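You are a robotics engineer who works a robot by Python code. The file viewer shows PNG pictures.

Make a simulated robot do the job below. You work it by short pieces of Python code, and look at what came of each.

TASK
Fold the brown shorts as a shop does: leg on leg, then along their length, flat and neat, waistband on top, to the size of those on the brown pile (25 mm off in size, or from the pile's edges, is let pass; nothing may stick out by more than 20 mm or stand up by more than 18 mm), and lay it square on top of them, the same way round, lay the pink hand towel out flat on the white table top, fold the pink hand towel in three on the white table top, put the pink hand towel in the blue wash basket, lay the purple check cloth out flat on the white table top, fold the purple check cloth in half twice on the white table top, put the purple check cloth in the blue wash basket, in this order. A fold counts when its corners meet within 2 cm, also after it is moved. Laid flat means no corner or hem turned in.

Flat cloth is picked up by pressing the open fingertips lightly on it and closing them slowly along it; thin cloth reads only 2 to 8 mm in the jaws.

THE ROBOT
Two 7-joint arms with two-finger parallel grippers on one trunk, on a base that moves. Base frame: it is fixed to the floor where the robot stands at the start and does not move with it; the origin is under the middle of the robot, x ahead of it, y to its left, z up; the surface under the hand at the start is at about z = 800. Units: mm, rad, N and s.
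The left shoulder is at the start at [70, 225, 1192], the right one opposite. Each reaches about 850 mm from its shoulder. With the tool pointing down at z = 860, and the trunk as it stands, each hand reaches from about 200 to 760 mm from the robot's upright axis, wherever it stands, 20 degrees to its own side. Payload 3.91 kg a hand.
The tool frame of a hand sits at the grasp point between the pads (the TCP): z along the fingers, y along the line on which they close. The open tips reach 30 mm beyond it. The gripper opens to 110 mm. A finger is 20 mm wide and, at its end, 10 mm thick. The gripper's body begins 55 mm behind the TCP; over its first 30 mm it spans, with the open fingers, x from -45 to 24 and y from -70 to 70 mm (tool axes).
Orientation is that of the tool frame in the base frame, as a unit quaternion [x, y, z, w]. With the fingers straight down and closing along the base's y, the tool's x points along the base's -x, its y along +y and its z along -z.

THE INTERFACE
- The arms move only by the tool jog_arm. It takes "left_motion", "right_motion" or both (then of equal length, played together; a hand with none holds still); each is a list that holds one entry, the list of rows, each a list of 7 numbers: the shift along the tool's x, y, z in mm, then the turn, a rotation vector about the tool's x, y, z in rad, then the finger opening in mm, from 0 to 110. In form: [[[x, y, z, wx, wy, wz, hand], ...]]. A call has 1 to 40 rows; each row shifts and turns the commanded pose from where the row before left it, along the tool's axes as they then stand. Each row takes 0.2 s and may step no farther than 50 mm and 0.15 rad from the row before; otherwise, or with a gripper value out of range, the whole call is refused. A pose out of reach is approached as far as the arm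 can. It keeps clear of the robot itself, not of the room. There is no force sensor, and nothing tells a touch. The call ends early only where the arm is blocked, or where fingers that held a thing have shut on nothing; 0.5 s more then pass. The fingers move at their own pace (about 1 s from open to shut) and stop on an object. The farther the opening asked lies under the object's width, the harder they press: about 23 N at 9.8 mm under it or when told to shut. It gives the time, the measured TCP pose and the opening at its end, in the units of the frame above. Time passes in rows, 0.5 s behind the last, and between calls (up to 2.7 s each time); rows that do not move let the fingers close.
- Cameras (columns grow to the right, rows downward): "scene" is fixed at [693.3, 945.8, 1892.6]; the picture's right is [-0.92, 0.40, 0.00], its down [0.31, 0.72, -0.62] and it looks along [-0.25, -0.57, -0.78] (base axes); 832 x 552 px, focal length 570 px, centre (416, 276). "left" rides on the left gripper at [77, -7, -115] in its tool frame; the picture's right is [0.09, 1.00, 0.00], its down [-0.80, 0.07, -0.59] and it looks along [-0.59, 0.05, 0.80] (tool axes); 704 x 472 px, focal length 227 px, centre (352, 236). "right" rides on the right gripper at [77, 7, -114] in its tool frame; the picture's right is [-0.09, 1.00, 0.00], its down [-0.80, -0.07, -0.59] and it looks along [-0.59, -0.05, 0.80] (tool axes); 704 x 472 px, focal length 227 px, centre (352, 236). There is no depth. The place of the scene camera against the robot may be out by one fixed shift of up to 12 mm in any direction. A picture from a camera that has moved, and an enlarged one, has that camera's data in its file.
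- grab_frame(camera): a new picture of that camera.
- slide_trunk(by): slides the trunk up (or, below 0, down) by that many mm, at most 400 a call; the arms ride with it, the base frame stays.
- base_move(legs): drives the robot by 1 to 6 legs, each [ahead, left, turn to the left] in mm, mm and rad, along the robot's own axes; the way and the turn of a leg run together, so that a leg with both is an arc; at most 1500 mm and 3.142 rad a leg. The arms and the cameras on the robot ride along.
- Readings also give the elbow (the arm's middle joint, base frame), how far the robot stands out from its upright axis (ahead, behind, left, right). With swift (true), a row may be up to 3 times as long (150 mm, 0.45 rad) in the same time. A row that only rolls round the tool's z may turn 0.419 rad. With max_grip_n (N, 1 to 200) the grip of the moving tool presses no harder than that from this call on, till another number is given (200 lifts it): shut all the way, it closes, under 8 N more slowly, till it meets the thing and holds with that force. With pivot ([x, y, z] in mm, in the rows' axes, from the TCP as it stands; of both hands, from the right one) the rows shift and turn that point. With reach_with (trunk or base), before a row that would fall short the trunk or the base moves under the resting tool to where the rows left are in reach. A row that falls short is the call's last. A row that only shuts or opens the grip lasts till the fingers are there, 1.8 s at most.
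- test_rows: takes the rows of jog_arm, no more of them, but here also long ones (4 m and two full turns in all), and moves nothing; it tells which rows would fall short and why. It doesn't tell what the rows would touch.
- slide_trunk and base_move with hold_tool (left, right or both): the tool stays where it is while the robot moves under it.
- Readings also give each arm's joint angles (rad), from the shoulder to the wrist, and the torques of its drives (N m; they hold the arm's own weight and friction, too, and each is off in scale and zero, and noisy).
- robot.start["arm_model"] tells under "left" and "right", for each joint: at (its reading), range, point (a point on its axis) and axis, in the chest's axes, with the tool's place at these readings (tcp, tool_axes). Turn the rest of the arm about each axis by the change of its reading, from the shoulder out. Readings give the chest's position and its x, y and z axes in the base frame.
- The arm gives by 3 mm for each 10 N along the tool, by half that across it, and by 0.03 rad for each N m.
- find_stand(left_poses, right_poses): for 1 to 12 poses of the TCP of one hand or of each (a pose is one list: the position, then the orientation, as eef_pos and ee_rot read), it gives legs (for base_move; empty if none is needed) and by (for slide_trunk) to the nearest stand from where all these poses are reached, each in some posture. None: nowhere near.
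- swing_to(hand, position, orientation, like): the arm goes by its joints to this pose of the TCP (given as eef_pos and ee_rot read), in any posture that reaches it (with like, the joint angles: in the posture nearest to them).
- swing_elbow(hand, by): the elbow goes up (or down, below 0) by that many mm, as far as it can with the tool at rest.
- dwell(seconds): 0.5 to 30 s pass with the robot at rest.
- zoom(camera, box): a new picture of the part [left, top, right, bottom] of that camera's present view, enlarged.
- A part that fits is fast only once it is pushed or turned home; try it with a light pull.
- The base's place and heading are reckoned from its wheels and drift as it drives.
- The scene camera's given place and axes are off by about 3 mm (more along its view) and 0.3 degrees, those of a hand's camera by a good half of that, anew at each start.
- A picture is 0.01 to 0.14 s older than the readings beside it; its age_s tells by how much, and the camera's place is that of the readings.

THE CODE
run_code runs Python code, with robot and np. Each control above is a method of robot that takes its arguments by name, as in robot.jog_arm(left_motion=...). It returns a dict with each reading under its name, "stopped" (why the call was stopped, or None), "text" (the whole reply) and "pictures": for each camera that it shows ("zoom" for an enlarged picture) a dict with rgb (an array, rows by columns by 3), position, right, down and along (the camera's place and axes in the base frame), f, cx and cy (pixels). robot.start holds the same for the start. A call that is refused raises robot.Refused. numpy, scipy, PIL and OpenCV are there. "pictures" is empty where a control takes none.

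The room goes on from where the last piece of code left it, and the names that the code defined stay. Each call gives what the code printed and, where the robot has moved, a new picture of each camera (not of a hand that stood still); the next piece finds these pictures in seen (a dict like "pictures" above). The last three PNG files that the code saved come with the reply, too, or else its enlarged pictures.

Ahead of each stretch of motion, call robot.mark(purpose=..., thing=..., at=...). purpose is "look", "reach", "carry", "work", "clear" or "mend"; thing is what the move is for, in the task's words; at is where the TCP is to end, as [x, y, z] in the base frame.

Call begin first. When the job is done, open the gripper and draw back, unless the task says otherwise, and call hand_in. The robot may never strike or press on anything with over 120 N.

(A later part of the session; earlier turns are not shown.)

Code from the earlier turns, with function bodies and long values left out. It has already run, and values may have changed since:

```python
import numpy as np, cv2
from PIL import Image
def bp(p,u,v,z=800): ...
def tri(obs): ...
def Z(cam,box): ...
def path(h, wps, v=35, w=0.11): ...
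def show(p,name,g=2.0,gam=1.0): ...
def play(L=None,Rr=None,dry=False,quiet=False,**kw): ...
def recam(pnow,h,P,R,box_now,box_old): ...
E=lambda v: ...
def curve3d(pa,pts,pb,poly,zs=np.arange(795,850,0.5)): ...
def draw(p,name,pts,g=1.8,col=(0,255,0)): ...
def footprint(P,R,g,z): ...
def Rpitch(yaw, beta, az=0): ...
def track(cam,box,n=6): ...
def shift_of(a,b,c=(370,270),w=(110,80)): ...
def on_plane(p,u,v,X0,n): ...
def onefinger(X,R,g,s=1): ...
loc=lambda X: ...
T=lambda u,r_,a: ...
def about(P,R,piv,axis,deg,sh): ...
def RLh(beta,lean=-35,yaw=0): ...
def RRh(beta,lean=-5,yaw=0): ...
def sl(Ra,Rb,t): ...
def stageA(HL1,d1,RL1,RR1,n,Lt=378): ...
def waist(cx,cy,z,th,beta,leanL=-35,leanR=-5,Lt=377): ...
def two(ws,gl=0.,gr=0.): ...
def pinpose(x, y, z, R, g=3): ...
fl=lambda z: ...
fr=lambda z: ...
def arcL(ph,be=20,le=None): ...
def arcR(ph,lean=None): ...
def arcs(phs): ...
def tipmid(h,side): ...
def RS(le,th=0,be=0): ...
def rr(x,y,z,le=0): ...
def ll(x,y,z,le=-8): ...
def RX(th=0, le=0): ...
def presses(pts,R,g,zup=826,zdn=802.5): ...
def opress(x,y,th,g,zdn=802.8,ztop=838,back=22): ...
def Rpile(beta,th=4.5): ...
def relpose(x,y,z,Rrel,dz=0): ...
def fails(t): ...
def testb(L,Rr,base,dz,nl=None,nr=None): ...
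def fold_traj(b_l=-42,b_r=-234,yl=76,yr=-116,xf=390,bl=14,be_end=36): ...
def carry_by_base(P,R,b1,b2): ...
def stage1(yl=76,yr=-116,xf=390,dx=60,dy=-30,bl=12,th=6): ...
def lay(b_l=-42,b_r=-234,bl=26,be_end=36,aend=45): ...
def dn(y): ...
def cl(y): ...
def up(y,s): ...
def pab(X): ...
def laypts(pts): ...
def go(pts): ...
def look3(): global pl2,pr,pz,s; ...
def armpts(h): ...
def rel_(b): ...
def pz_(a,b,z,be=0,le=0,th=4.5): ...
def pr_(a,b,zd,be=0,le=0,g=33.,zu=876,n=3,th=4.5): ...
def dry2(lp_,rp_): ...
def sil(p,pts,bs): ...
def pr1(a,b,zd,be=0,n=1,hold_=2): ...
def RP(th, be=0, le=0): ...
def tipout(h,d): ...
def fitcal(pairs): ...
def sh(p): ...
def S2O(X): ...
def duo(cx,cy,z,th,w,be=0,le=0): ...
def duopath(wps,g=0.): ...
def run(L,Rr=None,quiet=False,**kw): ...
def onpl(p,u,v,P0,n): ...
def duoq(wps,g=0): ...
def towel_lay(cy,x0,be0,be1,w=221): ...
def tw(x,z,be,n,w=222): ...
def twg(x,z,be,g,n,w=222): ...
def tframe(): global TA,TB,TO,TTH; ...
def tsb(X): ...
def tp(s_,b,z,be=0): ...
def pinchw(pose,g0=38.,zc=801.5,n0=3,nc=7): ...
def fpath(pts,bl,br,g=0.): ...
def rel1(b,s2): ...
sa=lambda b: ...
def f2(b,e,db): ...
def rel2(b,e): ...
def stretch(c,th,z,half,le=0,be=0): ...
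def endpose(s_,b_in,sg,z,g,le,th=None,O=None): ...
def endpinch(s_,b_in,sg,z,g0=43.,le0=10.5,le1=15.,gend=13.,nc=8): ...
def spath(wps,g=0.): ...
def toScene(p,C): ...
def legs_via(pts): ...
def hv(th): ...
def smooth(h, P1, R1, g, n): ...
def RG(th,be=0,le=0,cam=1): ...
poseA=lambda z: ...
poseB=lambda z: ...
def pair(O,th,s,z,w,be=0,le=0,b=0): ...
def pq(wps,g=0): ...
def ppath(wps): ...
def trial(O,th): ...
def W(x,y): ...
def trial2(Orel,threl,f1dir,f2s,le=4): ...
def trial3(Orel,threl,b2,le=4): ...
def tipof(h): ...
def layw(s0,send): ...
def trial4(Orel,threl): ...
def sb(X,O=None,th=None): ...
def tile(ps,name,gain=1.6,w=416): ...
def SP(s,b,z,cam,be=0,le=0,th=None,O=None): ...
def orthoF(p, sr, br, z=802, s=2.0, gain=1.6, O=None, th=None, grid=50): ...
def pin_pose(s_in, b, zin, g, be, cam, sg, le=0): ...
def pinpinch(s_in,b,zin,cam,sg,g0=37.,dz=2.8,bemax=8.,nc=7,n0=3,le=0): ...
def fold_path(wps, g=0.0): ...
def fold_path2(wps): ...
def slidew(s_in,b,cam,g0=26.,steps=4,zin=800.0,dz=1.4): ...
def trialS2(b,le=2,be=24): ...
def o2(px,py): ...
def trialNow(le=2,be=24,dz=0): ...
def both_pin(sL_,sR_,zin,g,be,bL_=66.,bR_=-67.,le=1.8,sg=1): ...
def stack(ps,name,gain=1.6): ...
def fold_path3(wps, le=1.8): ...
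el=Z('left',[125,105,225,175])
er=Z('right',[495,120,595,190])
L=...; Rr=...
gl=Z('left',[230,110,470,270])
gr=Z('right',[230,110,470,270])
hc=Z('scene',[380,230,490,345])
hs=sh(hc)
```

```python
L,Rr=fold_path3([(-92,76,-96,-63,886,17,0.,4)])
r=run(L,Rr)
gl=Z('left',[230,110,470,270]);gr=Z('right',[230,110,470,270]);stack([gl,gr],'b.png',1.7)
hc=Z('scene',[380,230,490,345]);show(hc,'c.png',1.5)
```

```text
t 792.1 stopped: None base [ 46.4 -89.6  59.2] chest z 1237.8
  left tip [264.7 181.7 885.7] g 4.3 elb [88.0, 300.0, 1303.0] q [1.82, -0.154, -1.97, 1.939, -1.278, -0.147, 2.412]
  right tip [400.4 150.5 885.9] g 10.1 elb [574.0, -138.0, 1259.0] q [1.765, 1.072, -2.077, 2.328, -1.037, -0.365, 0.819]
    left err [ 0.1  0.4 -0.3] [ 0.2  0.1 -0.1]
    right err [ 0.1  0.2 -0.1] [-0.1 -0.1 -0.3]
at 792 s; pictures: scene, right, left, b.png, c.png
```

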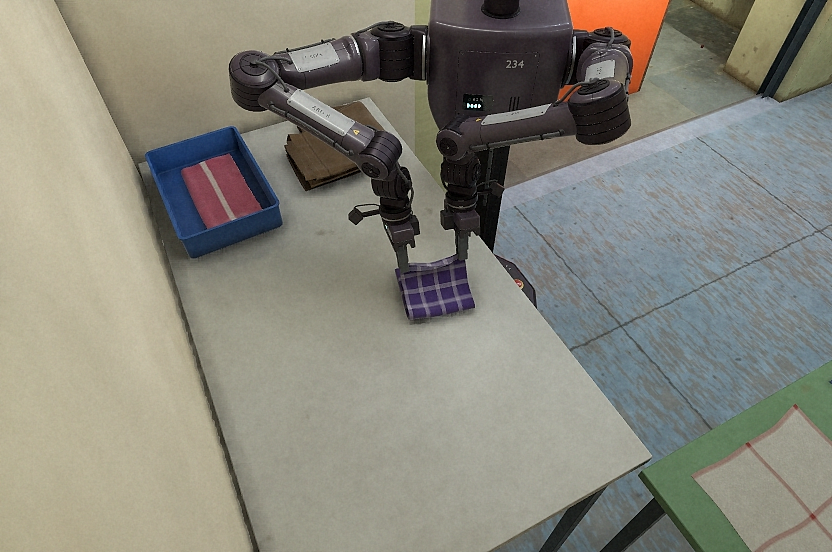

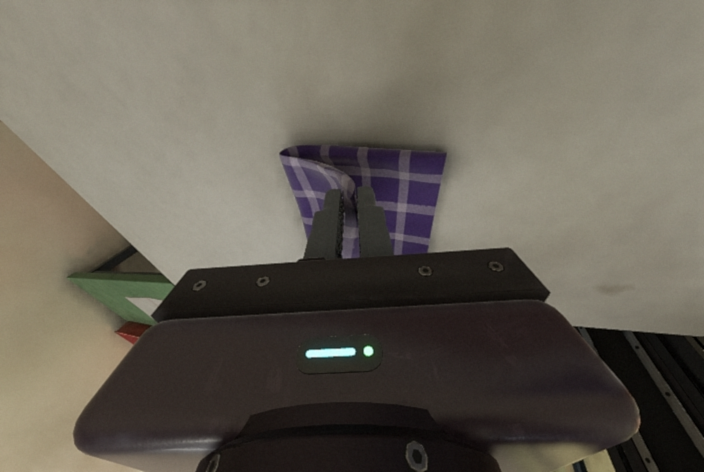

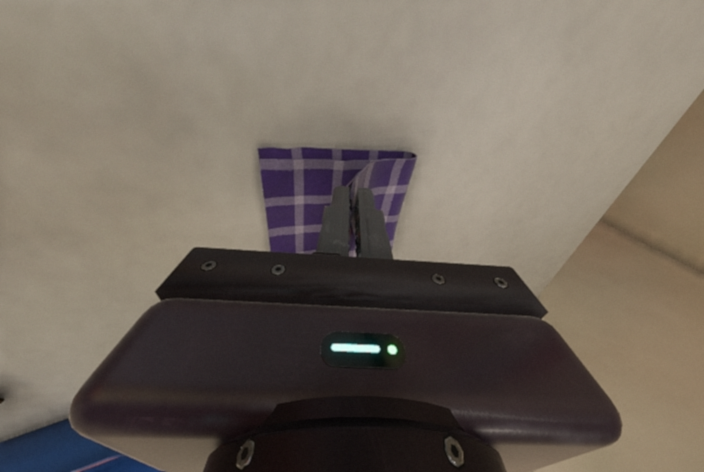

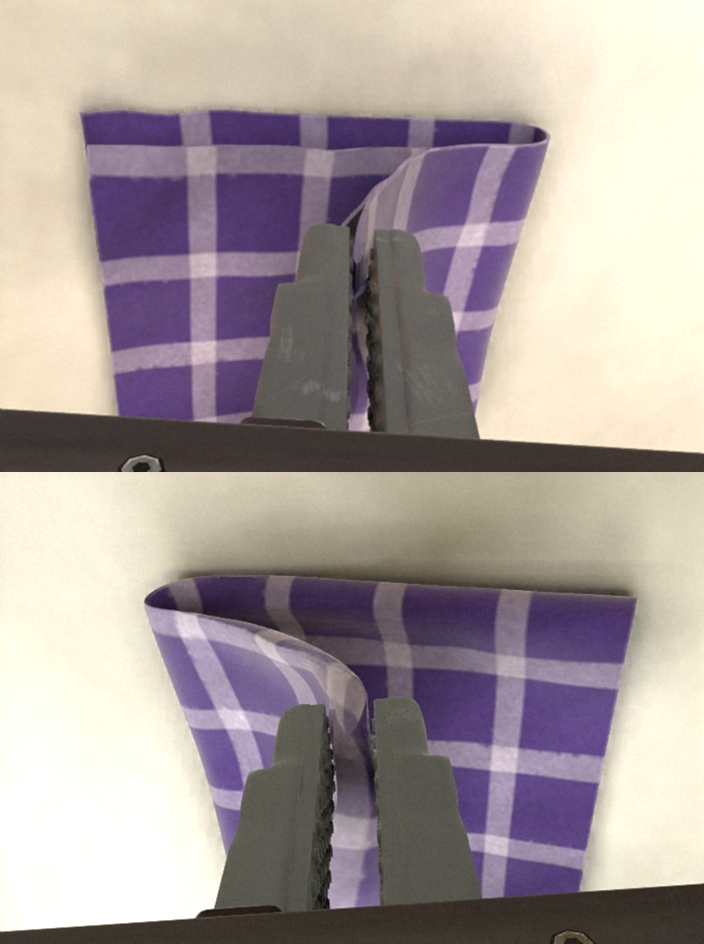

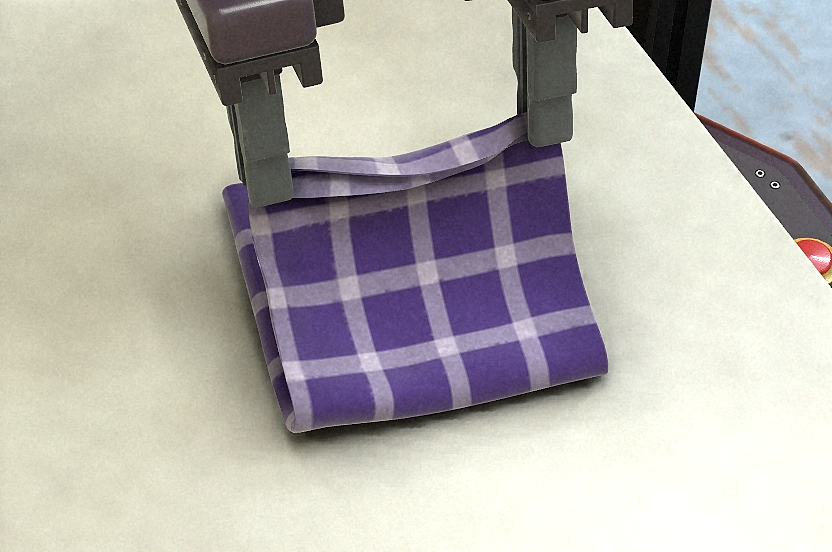

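```python
print('LR',sb(bp(gl,80,113,803)),'CR',sb(bp(gr,637,126,806)))
hs=sh(hc)
for nm,o in {'creaseL':[(gl,549,137),(hs,607,371)],'creaseR':[(gr,145,129),(hs,292,432)]}.items():
    X,e=tri(o);print(nm,sb(X).round(1),X[2].round(1),np.round(e,1))
for be in (17,20,23):
    print(be,fails(play(*fold_path3([(-112,77,-117,-62,860,be,0.,2),(-125,77,-131,-62,830,be,0.,2),(-127,77,-133,-62,816,be,0.,2)]),dry=True)))
```

```text
LR [-154.17   88.67] CR [-159.58  -72.53]
creaseL [ 3.9 79.6] 809.4 [2.8 2.8]
creaseR [  1.5 -78.9] 818.3 [2.3 2.3]
17 {}
20 {}
23 {}
at 792 s; pictures: scene
```

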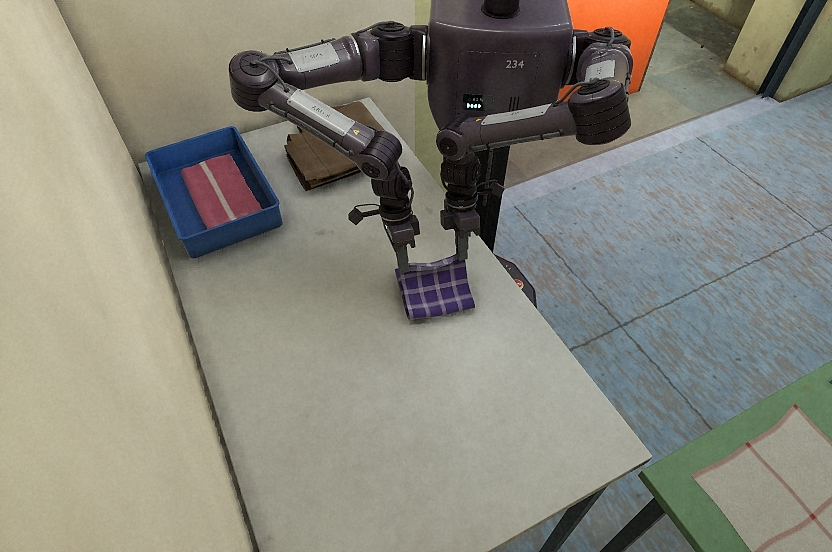

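```python
L,Rr=fold_path3([(-111,76.5,-116,-62,861,20,0.,2),(-123,76.5,-129,-62,834,23,0.,2),(-127,76.5,-133,-62,817,23,0.,2)])
r=run(L,Rr)
gl=Z('left',[250,120,490,280]);gr=Z('right',[210,120,450,280]);stack([gl,gr],'b.png',1.7)
hc=Z('scene',[380,230,490,345]);show(hc,'c.png',1.5)
print(sb(tipof('left')),sb(tipof('right')))
```

```text
t 794.1 stopped: None base [ 46.3 -89.6  59.2] chest z 1236.5
  left tip [257.9 146.4 816.9] g 4.3 elb [130.0, 263.0, 1235.0] q [1.6, -0.349, -2.089, 1.82, -1.36, -0.363, 2.557]
  right tip [392.  114.1 816.7] g 10.1 elb [569.0, -196.0, 1210.0] q [1.422, 1.26, -2.119, 2.342, -0.628, -0.667, 0.389]
    left err [ 0.5 -0.4 -0. ] [-0.4 -0.1  0.1]
    right err [-0.1 -0.2 -0.3] [ 0.   0.2 -0.2]
[-127.5    75.89] [-133.22  -61.93]
at 794 s; pictures: scene, right, left, b.png, c.png
```

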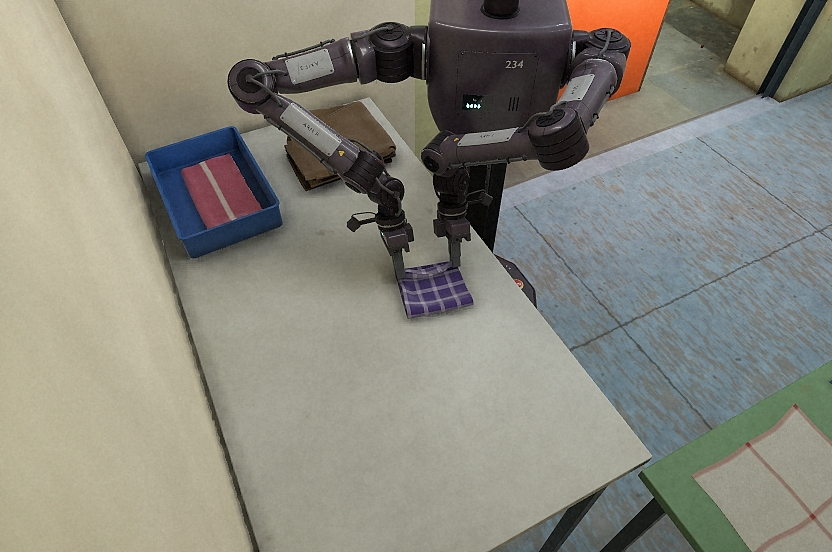

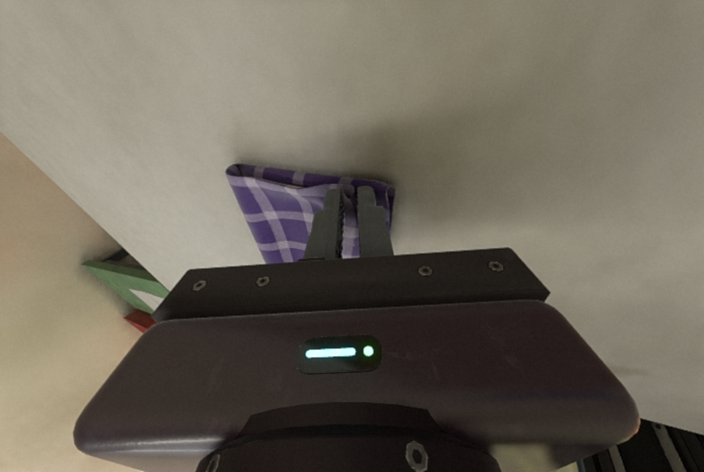

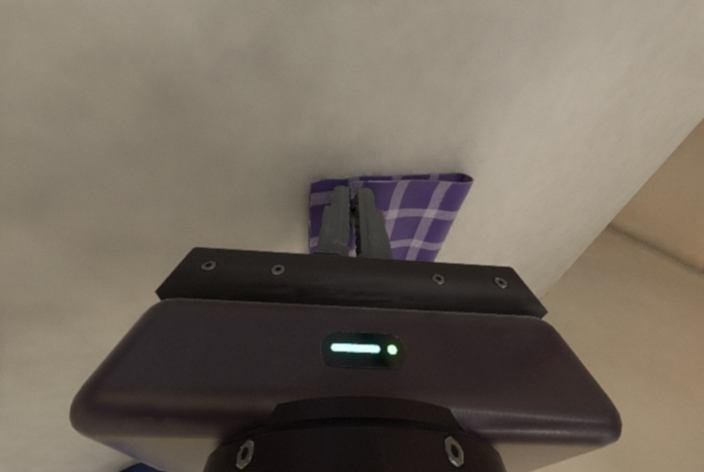

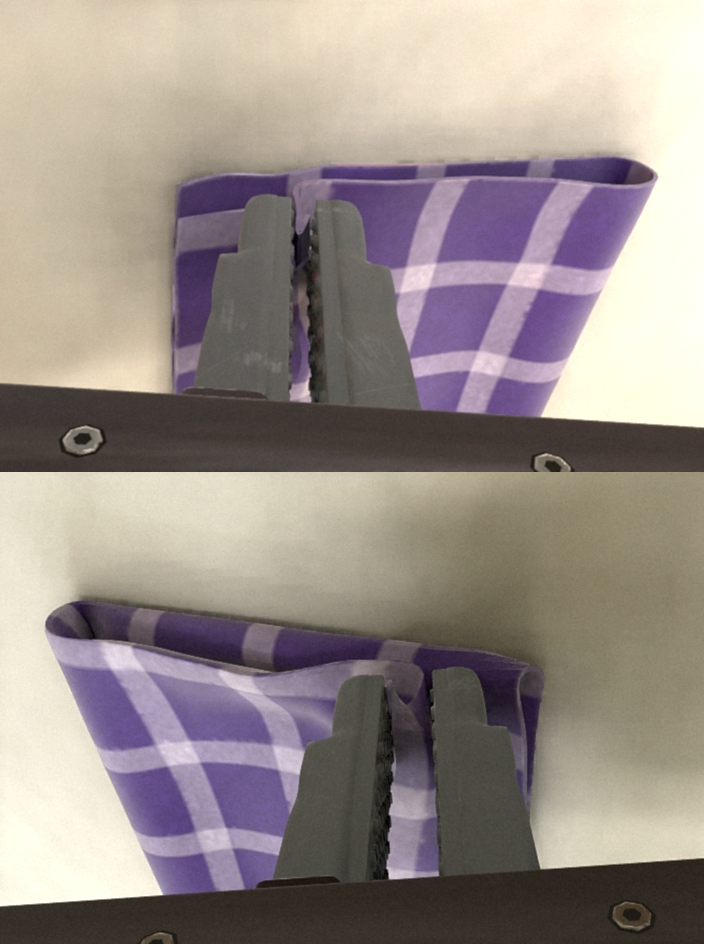

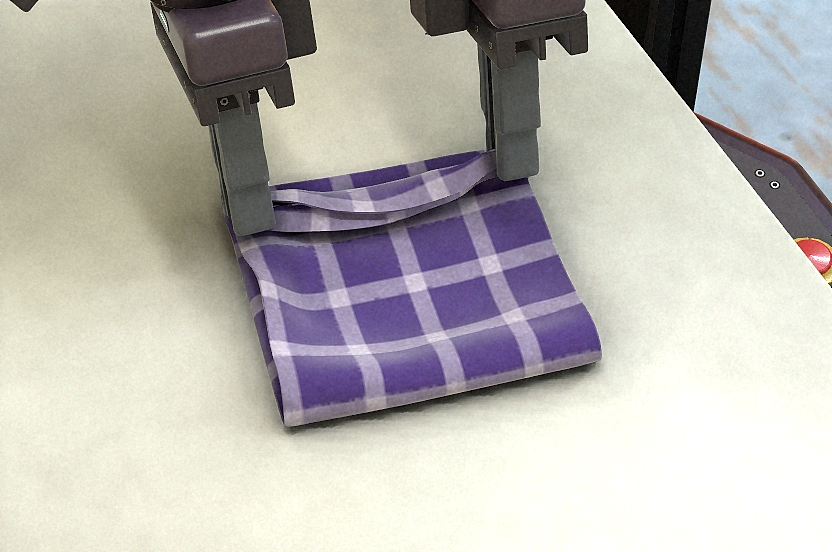

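```python
print('LR',sb(bp(gl,177,186,803)),'CR',sb(bp(gr,543,198,806)),'creaseL',sb(bp(gl,657,176,809)),'creaseR',sb(bp(gr,46,152,812)))
a=Z('left',[295,165,385,245]);b=Z('right',[320,165,410,245]);stack([a,b],'b.png',2.0)
```

```text
LR [-153.66   87.6 ] CR [-161.44  -72.88] creaseL [ 0.23 80.59] creaseR [ -9.59 -76.71]
at 794 s; pictures: b.png
```

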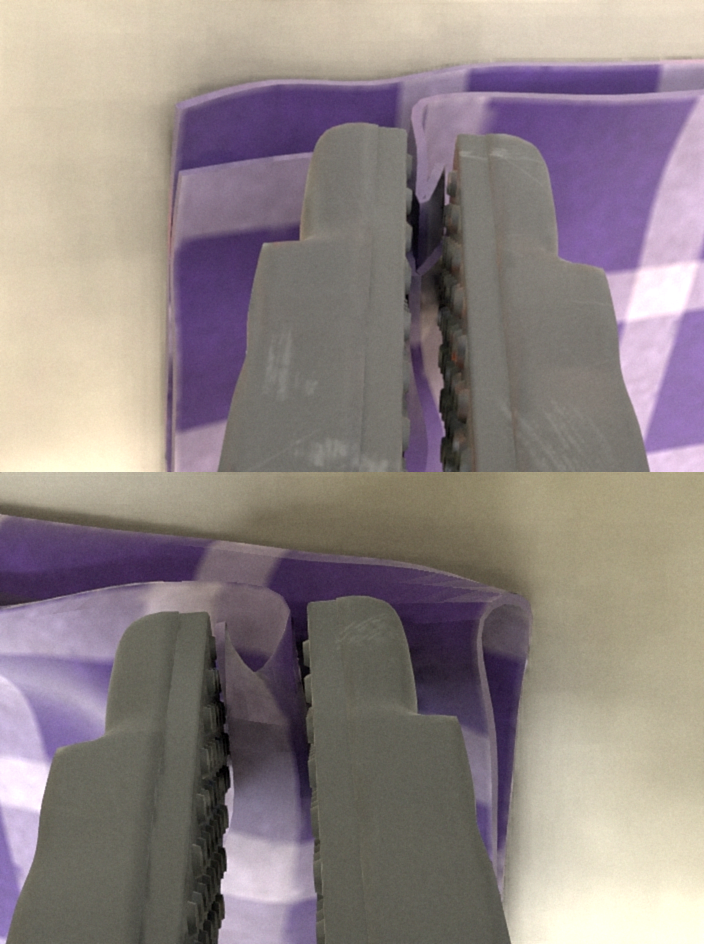

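```python
L,Rr=fold_path3([(-129,76.5,-135,-62,819,21,20.,1),(-133,76.5,-139,-62,826,15,44.,2),(-133,76.5,-139,-62,827,14,44.,1),(-133,76.5,-139,-62,858,6,40.,3)])
robot.mark(purpose='clear',thing='purple check cloth',at=[324,125,888])
r=run(L,Rr)
gl=Z('left',[270,120,500,270]);gr=Z('right',[200,120,430,270]);stack([gl,gr],'b.png',1.7)
hc=Z('scene',[380,235,490,335]);show(hc,'c.png',1.5)
```

```text
t 796.3 stopped: None base [ 46.4 -89.6  59.2] chest z 1236.5
  left tip [256.6 141.  858.4] g 41.4 elb [74.0, 321.0, 1253.0] q [1.649, -0.075, -1.915, 1.913, -1.262, -0.141, 2.314]
  right tip [390.6 109.2 857.5] g 40.0 elb [575.0, -130.0, 1233.0] q [1.597, 1.052, -1.955, 2.286, -1.185, -0.288, 0.84]
    left err [ 0.4 -0.1  0.4] [ 0. -0.  0.]
    right err [-0.3  0.8 -0.5] [ 0.2  0.1 -0.2]
at 796 s; pictures: scene, right, left, b.png, c.png
```

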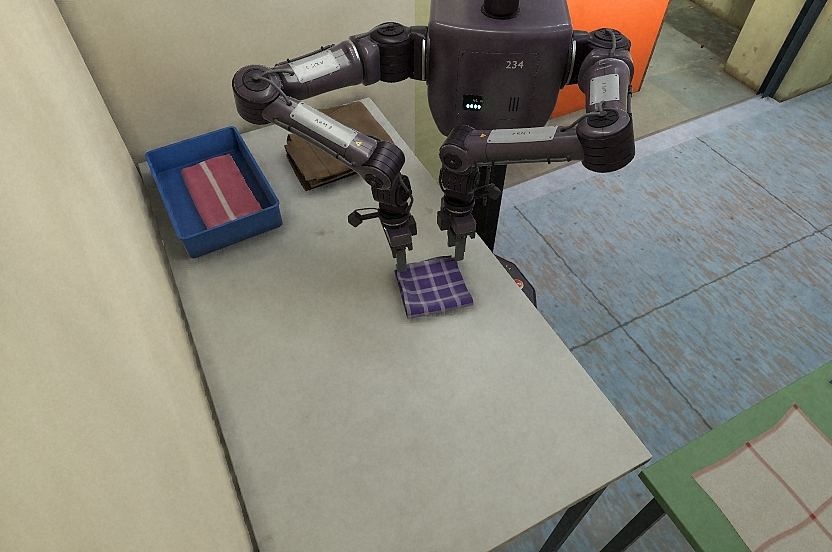

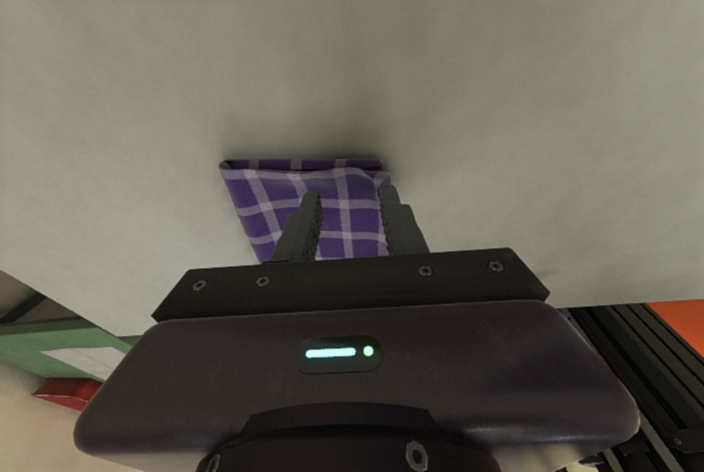

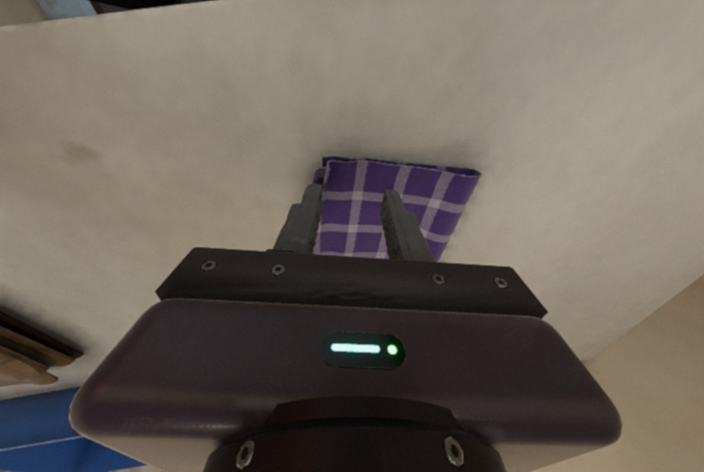

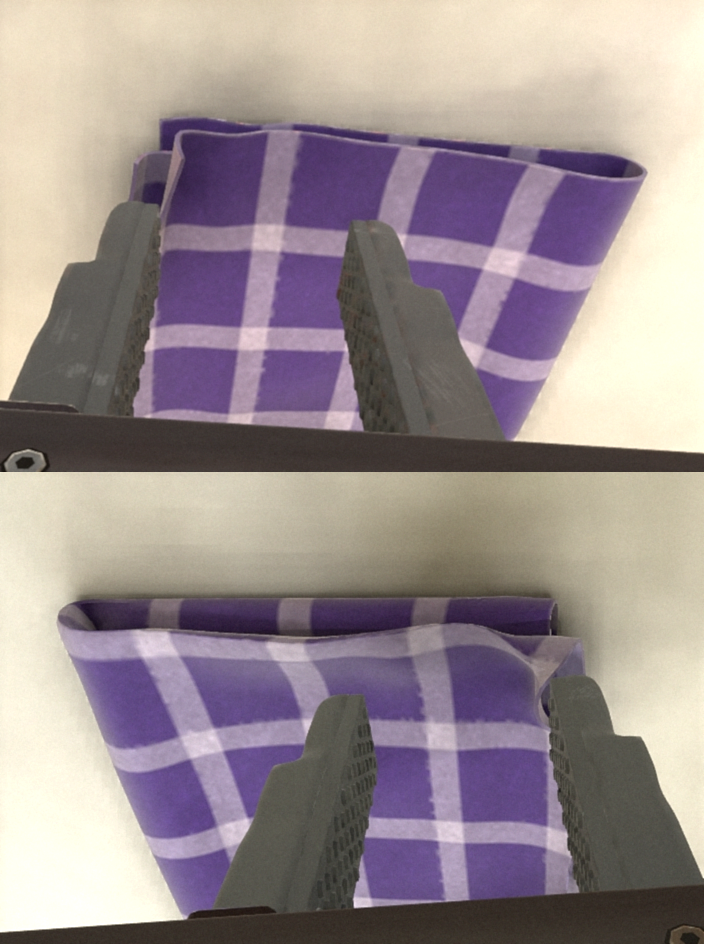

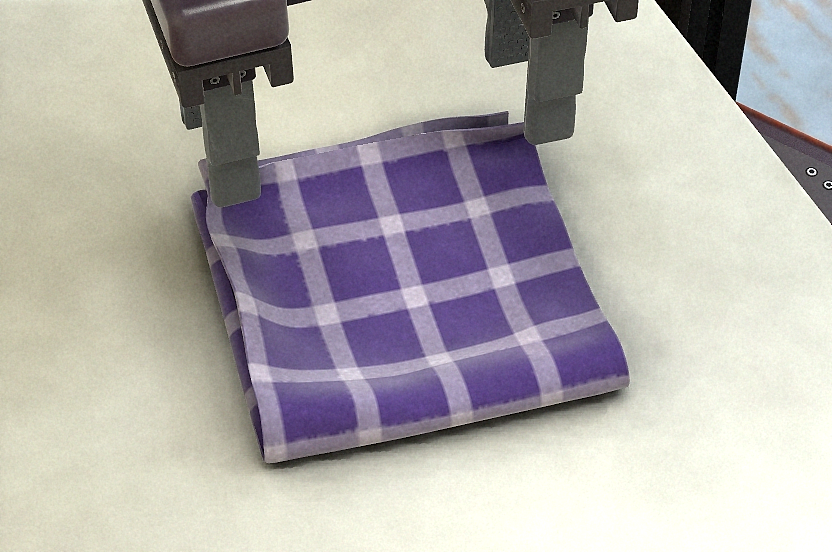

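```python
g=14.
L,Rr=fold_path3([(-118,77,-124,-61,828,0,g,3),(-124,77,-130,-61,814,0,g,2),(-142,77,-148,-61,810,0,g,3),(-144,77,-150,-61,805.2,0,g,2),(-144,77,-150,-61,805.2,0,g,4),(-144,77,-150,-61,825,0,g+6,2),(-146,77,-152,-61,862,2,40.,3)])
robot.mark(purpose='work',thing='purple check cloth',at=[321,112,835])
r=run(L,Rr)
gl=Z('left',[290,120,520,270]);gr=Z('right',[180,120,410,270]);stack([gl,gr],'b.png',1.7)
hc=Z('scene',[380,235,490,335]);show(hc,'c.png',1.5)
```

```text
t 800.6 stopped: None base [ 46.3 -89.6  59.2] chest z 1239.5
  left tip [253.3 127.7 861.8] g 40.3 elb [69.0, 326.0, 1252.0] q [1.632, -0.051, -1.899, 1.916, -1.239, -0.099, 2.286]
  right tip [387.4  96.1 861.6] g 39.6 elb [574.0, -121.0, 1241.0] q [1.625, 1.025, -1.974, 2.279, -1.227, -0.215, 0.869]
    left err [ 0.2 -0.7 -0.2] [-0.1  0.2 -0. ]
    right err [ 0.1  0.3 -0.4] [ 0.   0.2 -0.2]
at 801 s; pictures: scene, right, left, b.png, c.png
```

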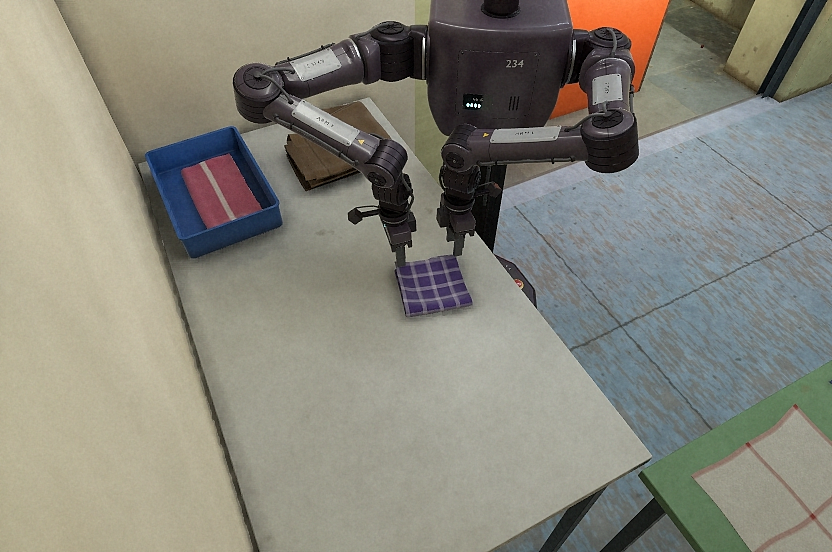

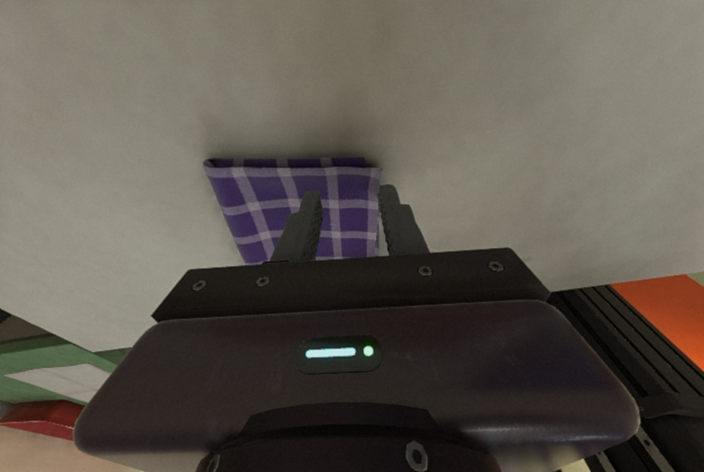

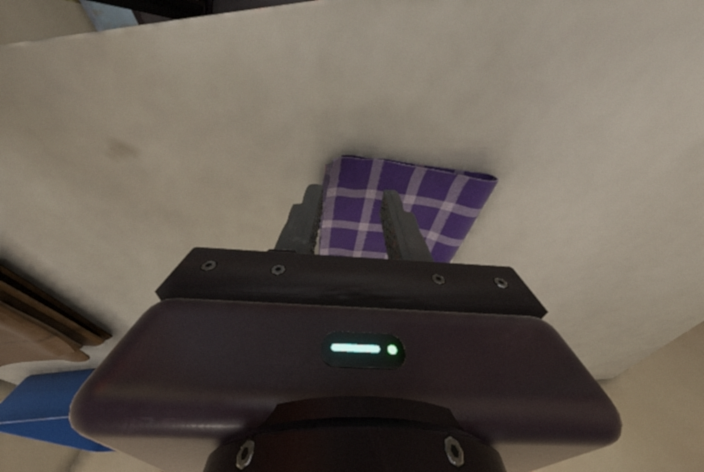

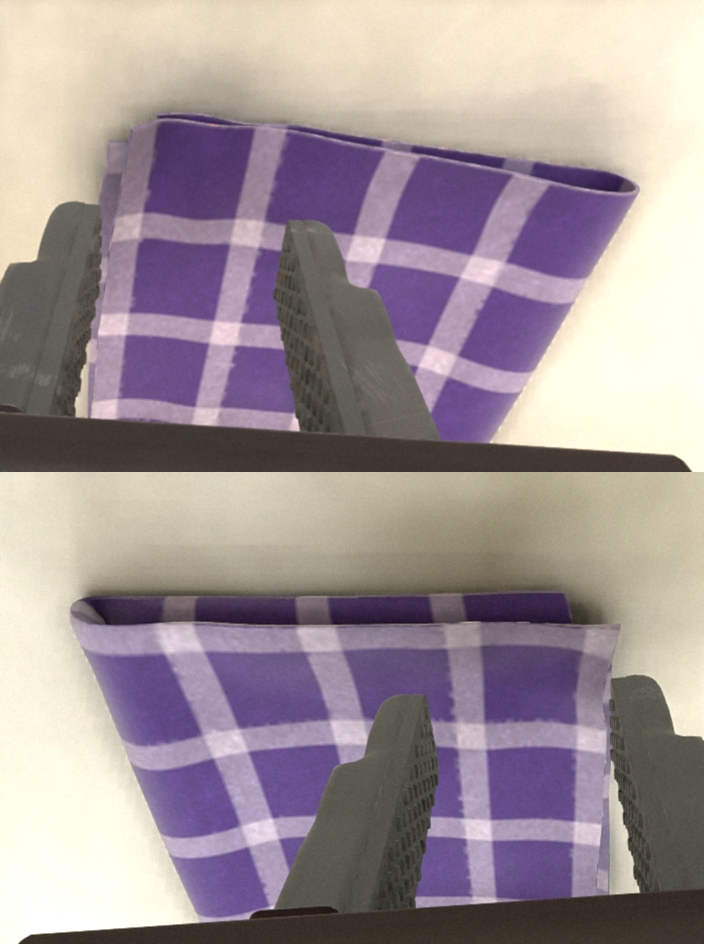

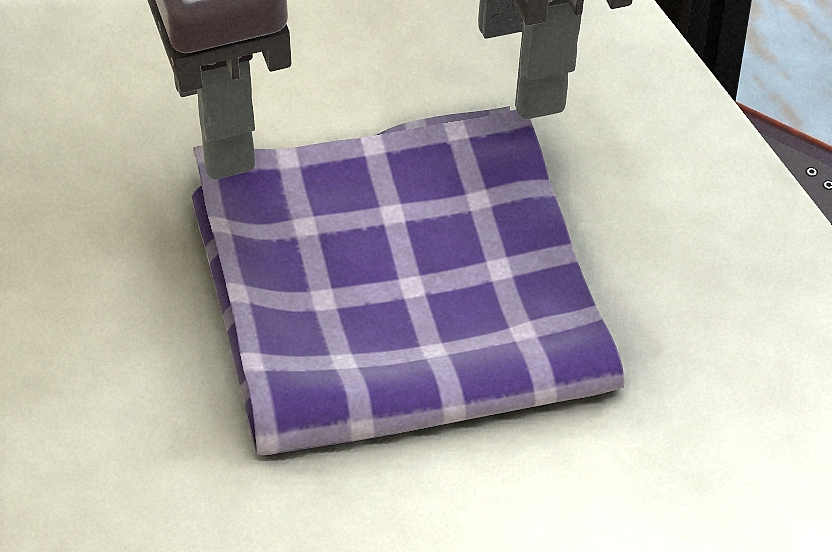

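```python
a=Z('left',[305,140,385,195]);b=Z('right',[335,140,415,195]);stack([a,b],'b.png',2.0)
c=Z('scene',[430,243,475,275]);d_=Z('scene',[385,250,430,282]);stack([c,d_],'c.png',1.6)
```

```text
at 801 s; pictures: b.png, c.png
```

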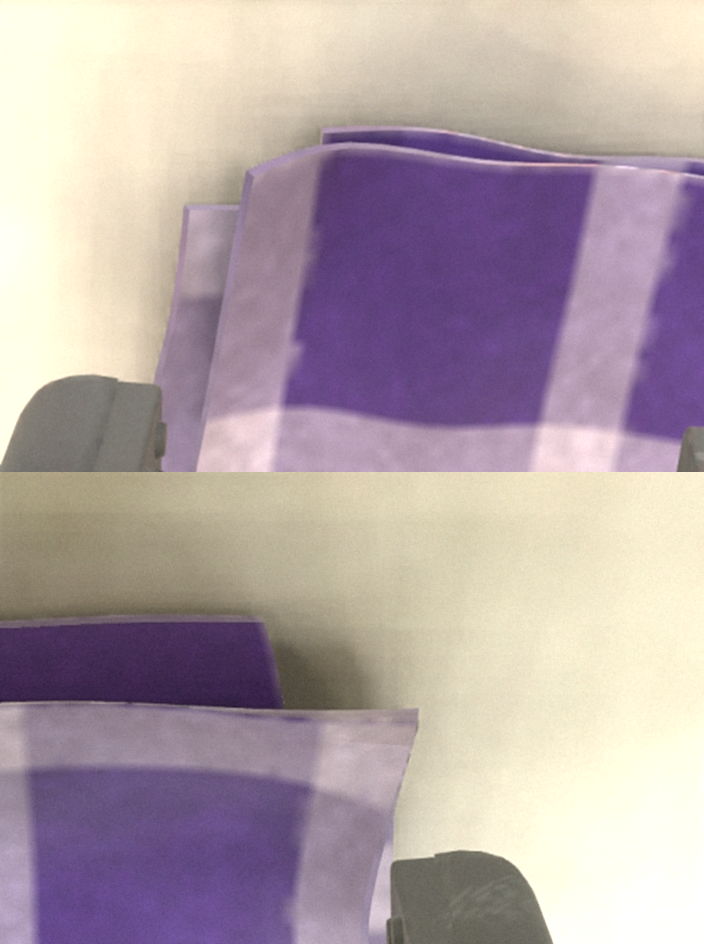

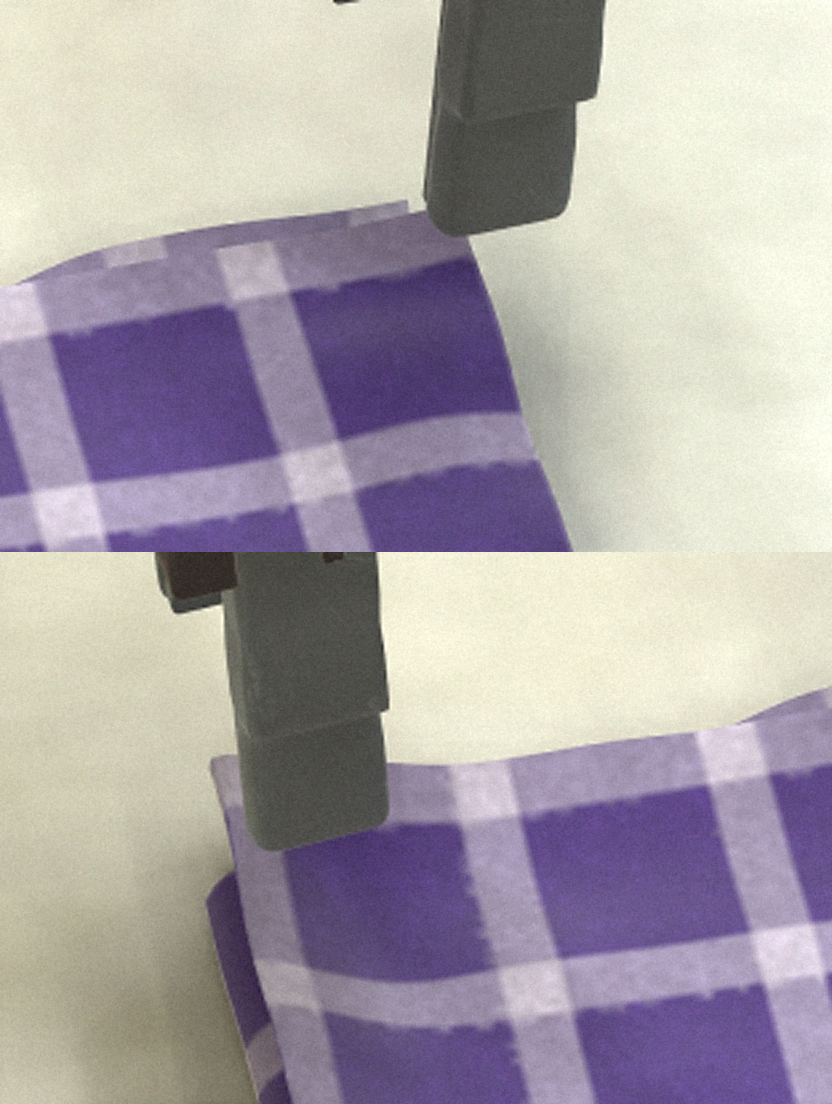

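```python
def show3(nm,X): print(nm,sb(X).round(1),round(float(X[2]),1))
X1=bp(a,322,128,802.5);show3('ply1',X1)
for z in (806,810,814): show3('ply3',bp(a,184,205,z));show3('ply4',bp(a,246,172,z+3))
X,e=tri([(a,184,205),(sh(c),408,200)]);show3('ply3 tri',X);print(e)
X,e=tri([(a,610,300),(sh(c),525,435)]) if False else (None,None)
X,e=tri([(a,598,168),(sh(c),521,411)]);show3('stripe4 tri',X);print(e)
Y1,e=tri([(b,262,147),(sh(d_),207,352)]);show3('low crease end',Y1);print(e)
Y2,e=tri([(b,418,238),(sh(d_),212,208)]);show3('top crease end',Y2);print(e, np.linalg.norm(Y1-Y2))
```

```text
ply1 [-155.1   91.3] 802.5
ply3 [-168.9   83.5] 806.0
ply4 [-162.6   88.5] 809.0
ply3 [-168.7   85. ] 810.0
ply4 [-162.5   90. ] 813.0
ply3 [-168.5   86.6] 814.0
ply4 [-162.4   91.4] 817.0
ply3 tri [-171.    79.7] 801.9
[np.float64(2.7), np.float64(2.7)]
stripe4 tri [-127.3   85.2] 799.0
[np.float64(3.4), np.float64(3.4)]
low crease end [-161.3  -73.9] 801.2
[np.float64(1.3), np.float64(1.3)]
top crease end [-176.2  -69.2] 817.1
[np.float64(1.1), np.float64(1.1)] 22.305904026087855
at 801 s; pictures: none, as the robot has not moved
```

```python
g=14.
L,Rr=fold_path3([(-50,70,-54,-62,835,0,g,4),(-40,70,-44,-62,812,0,g,2),(-39,70,-43,-62,805.2,0,g,2),(-25,70,-28,-62,805.2,0,g,4),(-25,70,-28,-62,805.2,0,g,1)])
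robot.mark(purpose='mend',thing='purple check cloth',at=[348,230,835])
r=run(L,Rr)
gl=Z('left',[90,130,420,270]);gr=Z('right',[290,130,620,270]);stack([gl,gr],'b.png',1.7)
hc=Z('scene',[380,235,490,335]);show(hc,'c.png',1.5)
```

```text
t 803.4 stopped: None base [ 46.4 -89.6  59.2] chest z 1238.8
  left tip [284.2 246.  806.1] g 13.3 elb [39.0, 346.0, 1231.0] q [1.574, 0.066, -2.037, 1.587, -1.075, -0.016, 1.857]
  right tip [411.9 218.2 805.7] g 14.0 elb [545.0, -15.0, 1217.0] q [1.515, 0.653, -1.957, 1.719, -1.14, -0.089, 0.714]
    left err [0.7 0.1 0.9] [ 0.1  0.1 -0.1]
    right err [-0.6  0.9  0.5] [ 0.  -0.2 -0.1]
at 803 s; pictures: scene, right, left, b.png, c.png
```

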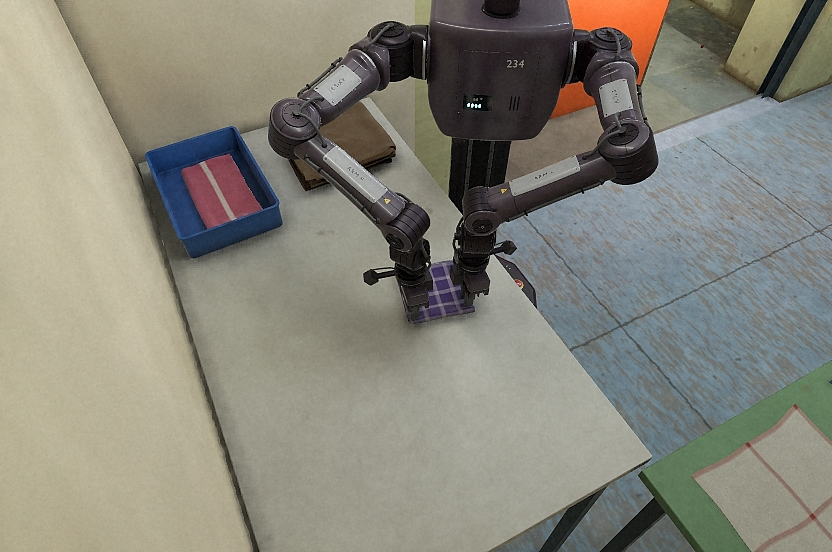

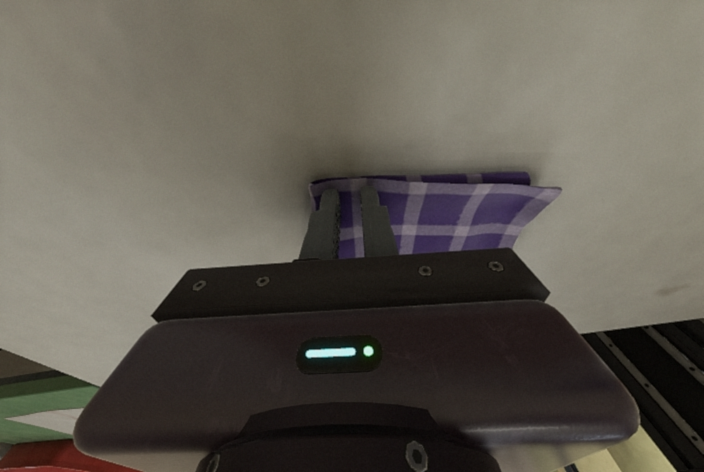

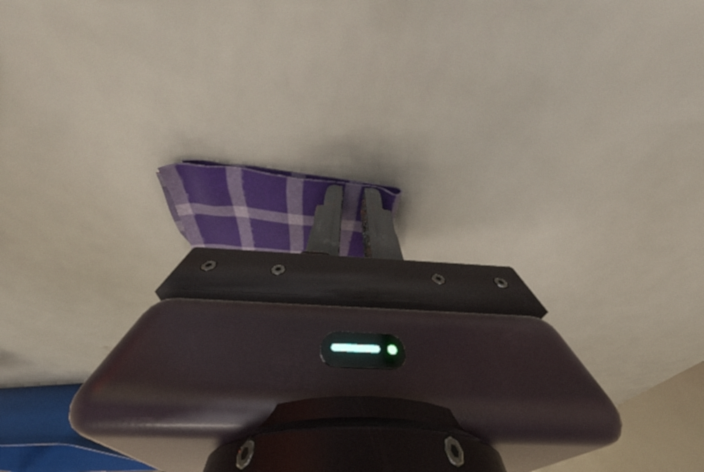

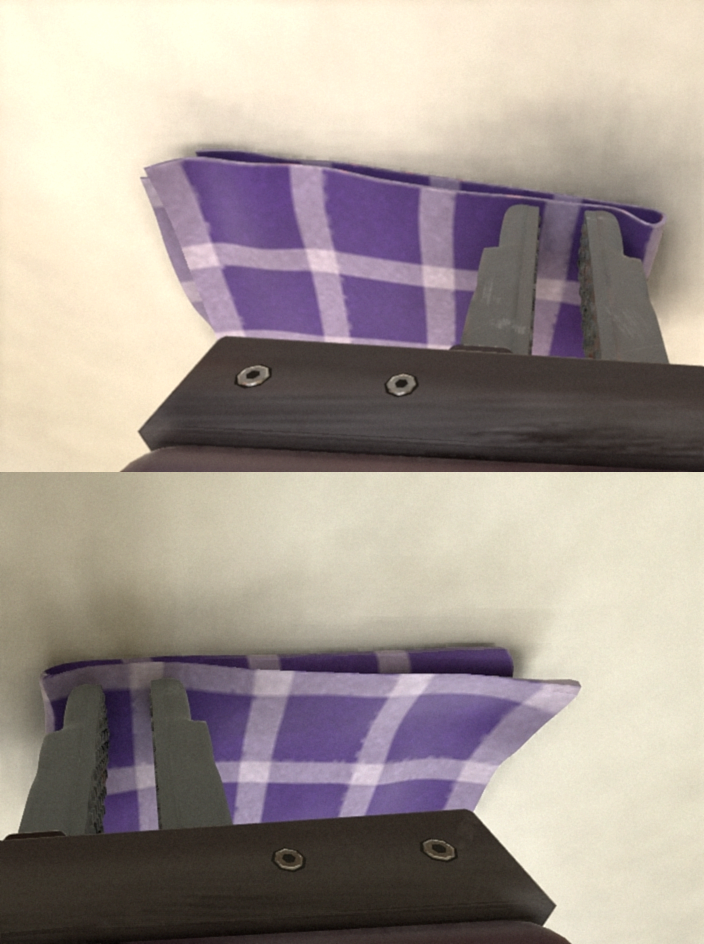

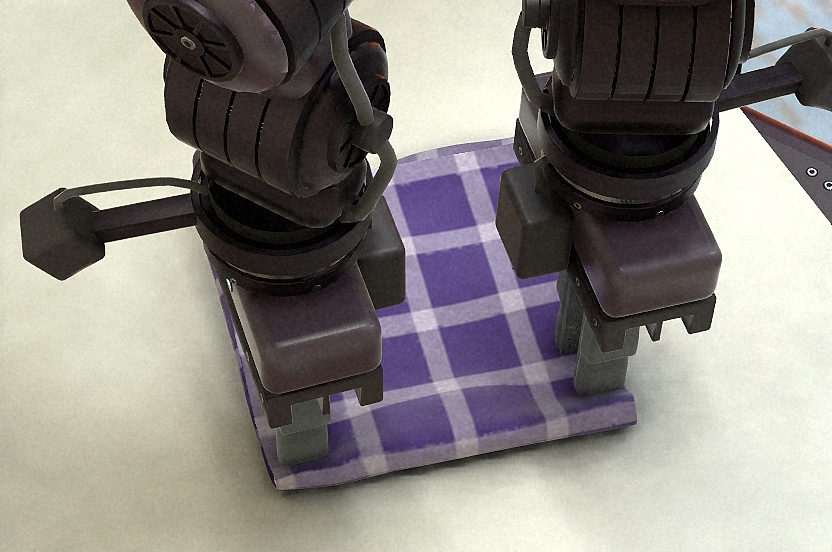

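```python
a=Z('left',[140,145,220,200]);b=Z('right',[500,155,580,210]);stack([a,b],'b.png',1.9)
show3('ply1',bp(gl,197,152,802.5));show3('ply4',bp(gl,145,168,811));show3('ply3',bp(gl,141,178,807))
show3('low',bp(gr,510,180,803));show3('top',bp(gr,580,210,817));show3('crease L',bp(gl,663,215,806));show3('crease R',bp(gr,42,203,808))
```

```text
ply1 [-137.6   89.5] 802.5
ply4 [-148.5   86.8] 811.0
ply3 [-154.5   81.6] 807.0
low [-146.8  -72.3] 803.0
top [-160.1  -67.7] 817.0
crease L [ 8.3 82.9] 806.0
crease R [ -0.2 -80.2] 808.0
at 803 s; pictures: b.png
```

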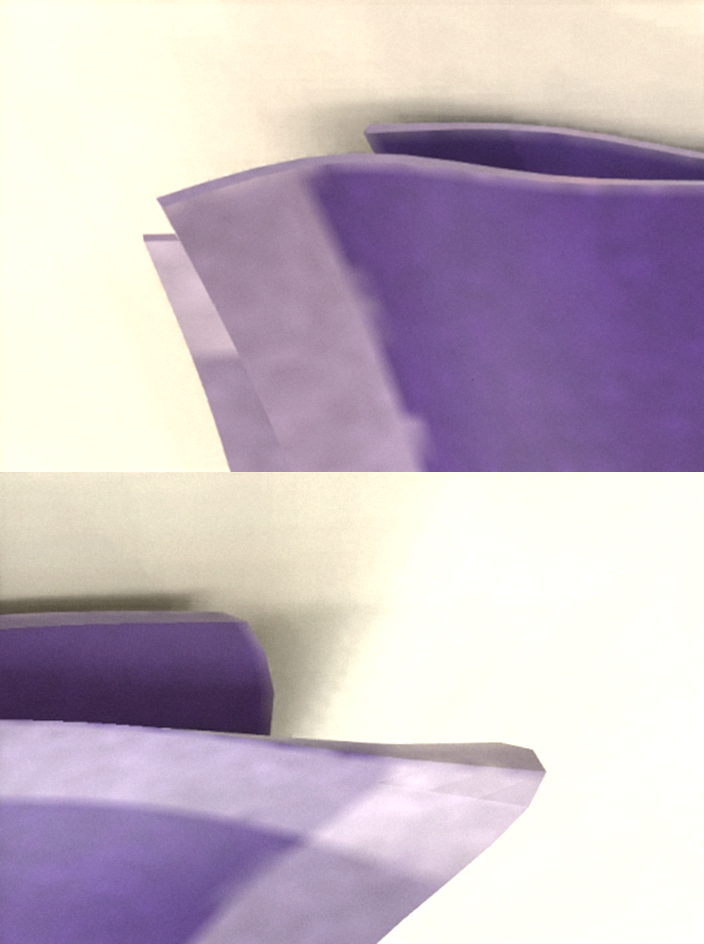

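```python
L,Rr=fold_path3([(-26,70,-29,-62,828,0,20.,2),(-120,77,-128,-60,845,3,34.,4),(-150,78,-160,-59,830,5,34.,2)])
robot.mark(purpose='mend',thing='purple check cloth',at=[317,103,860])
r=run(L,Rr)
a=Z('left',[300,145,420,230]);b=Z('right',[285,145,405,230]);stack([a,b],'b.png',1.9)
Image.fromarray(np.hstack([orthoF(a,(-180,-100),(30,110),z=806,s=5,grid=10),orthoF(b,(-180,-100),(-100,-20),z=806,s=5,grid=10)])).save('a.png')
hc=Z('scene',[380,235,490,335]);show(hc,'c.png',1.5)
print(sb(tipof('left')),sb(tipof('right')))
```

```text
t 805.5 stopped: None base [ 46.3 -89.6  59.2] chest z 1238.0
  left tip [252.1 125.2 829.5] g 34.6 elb [82.0, 315.0, 1234.0] q [1.585, -0.108, -1.974, 1.881, -1.213, -0.195, 2.311]
  right tip [383.3  89.4 829.6] g 33.8 elb [575.0, -132.0, 1226.0] q [1.548, 1.056, -2.035, 2.283, -1.107, -0.363, 0.799]
    left err [ 0.6  0.6 -0.5] [-0.2 -0.1 -0.2]
    right err [-0.5  1.  -0.4] [ 0.1  0.2 -0. ]
[-149.42   77.45] [-159.09  -58.19]
at 806 s; pictures: scene, right, left, b.png, a.png, c.png
```

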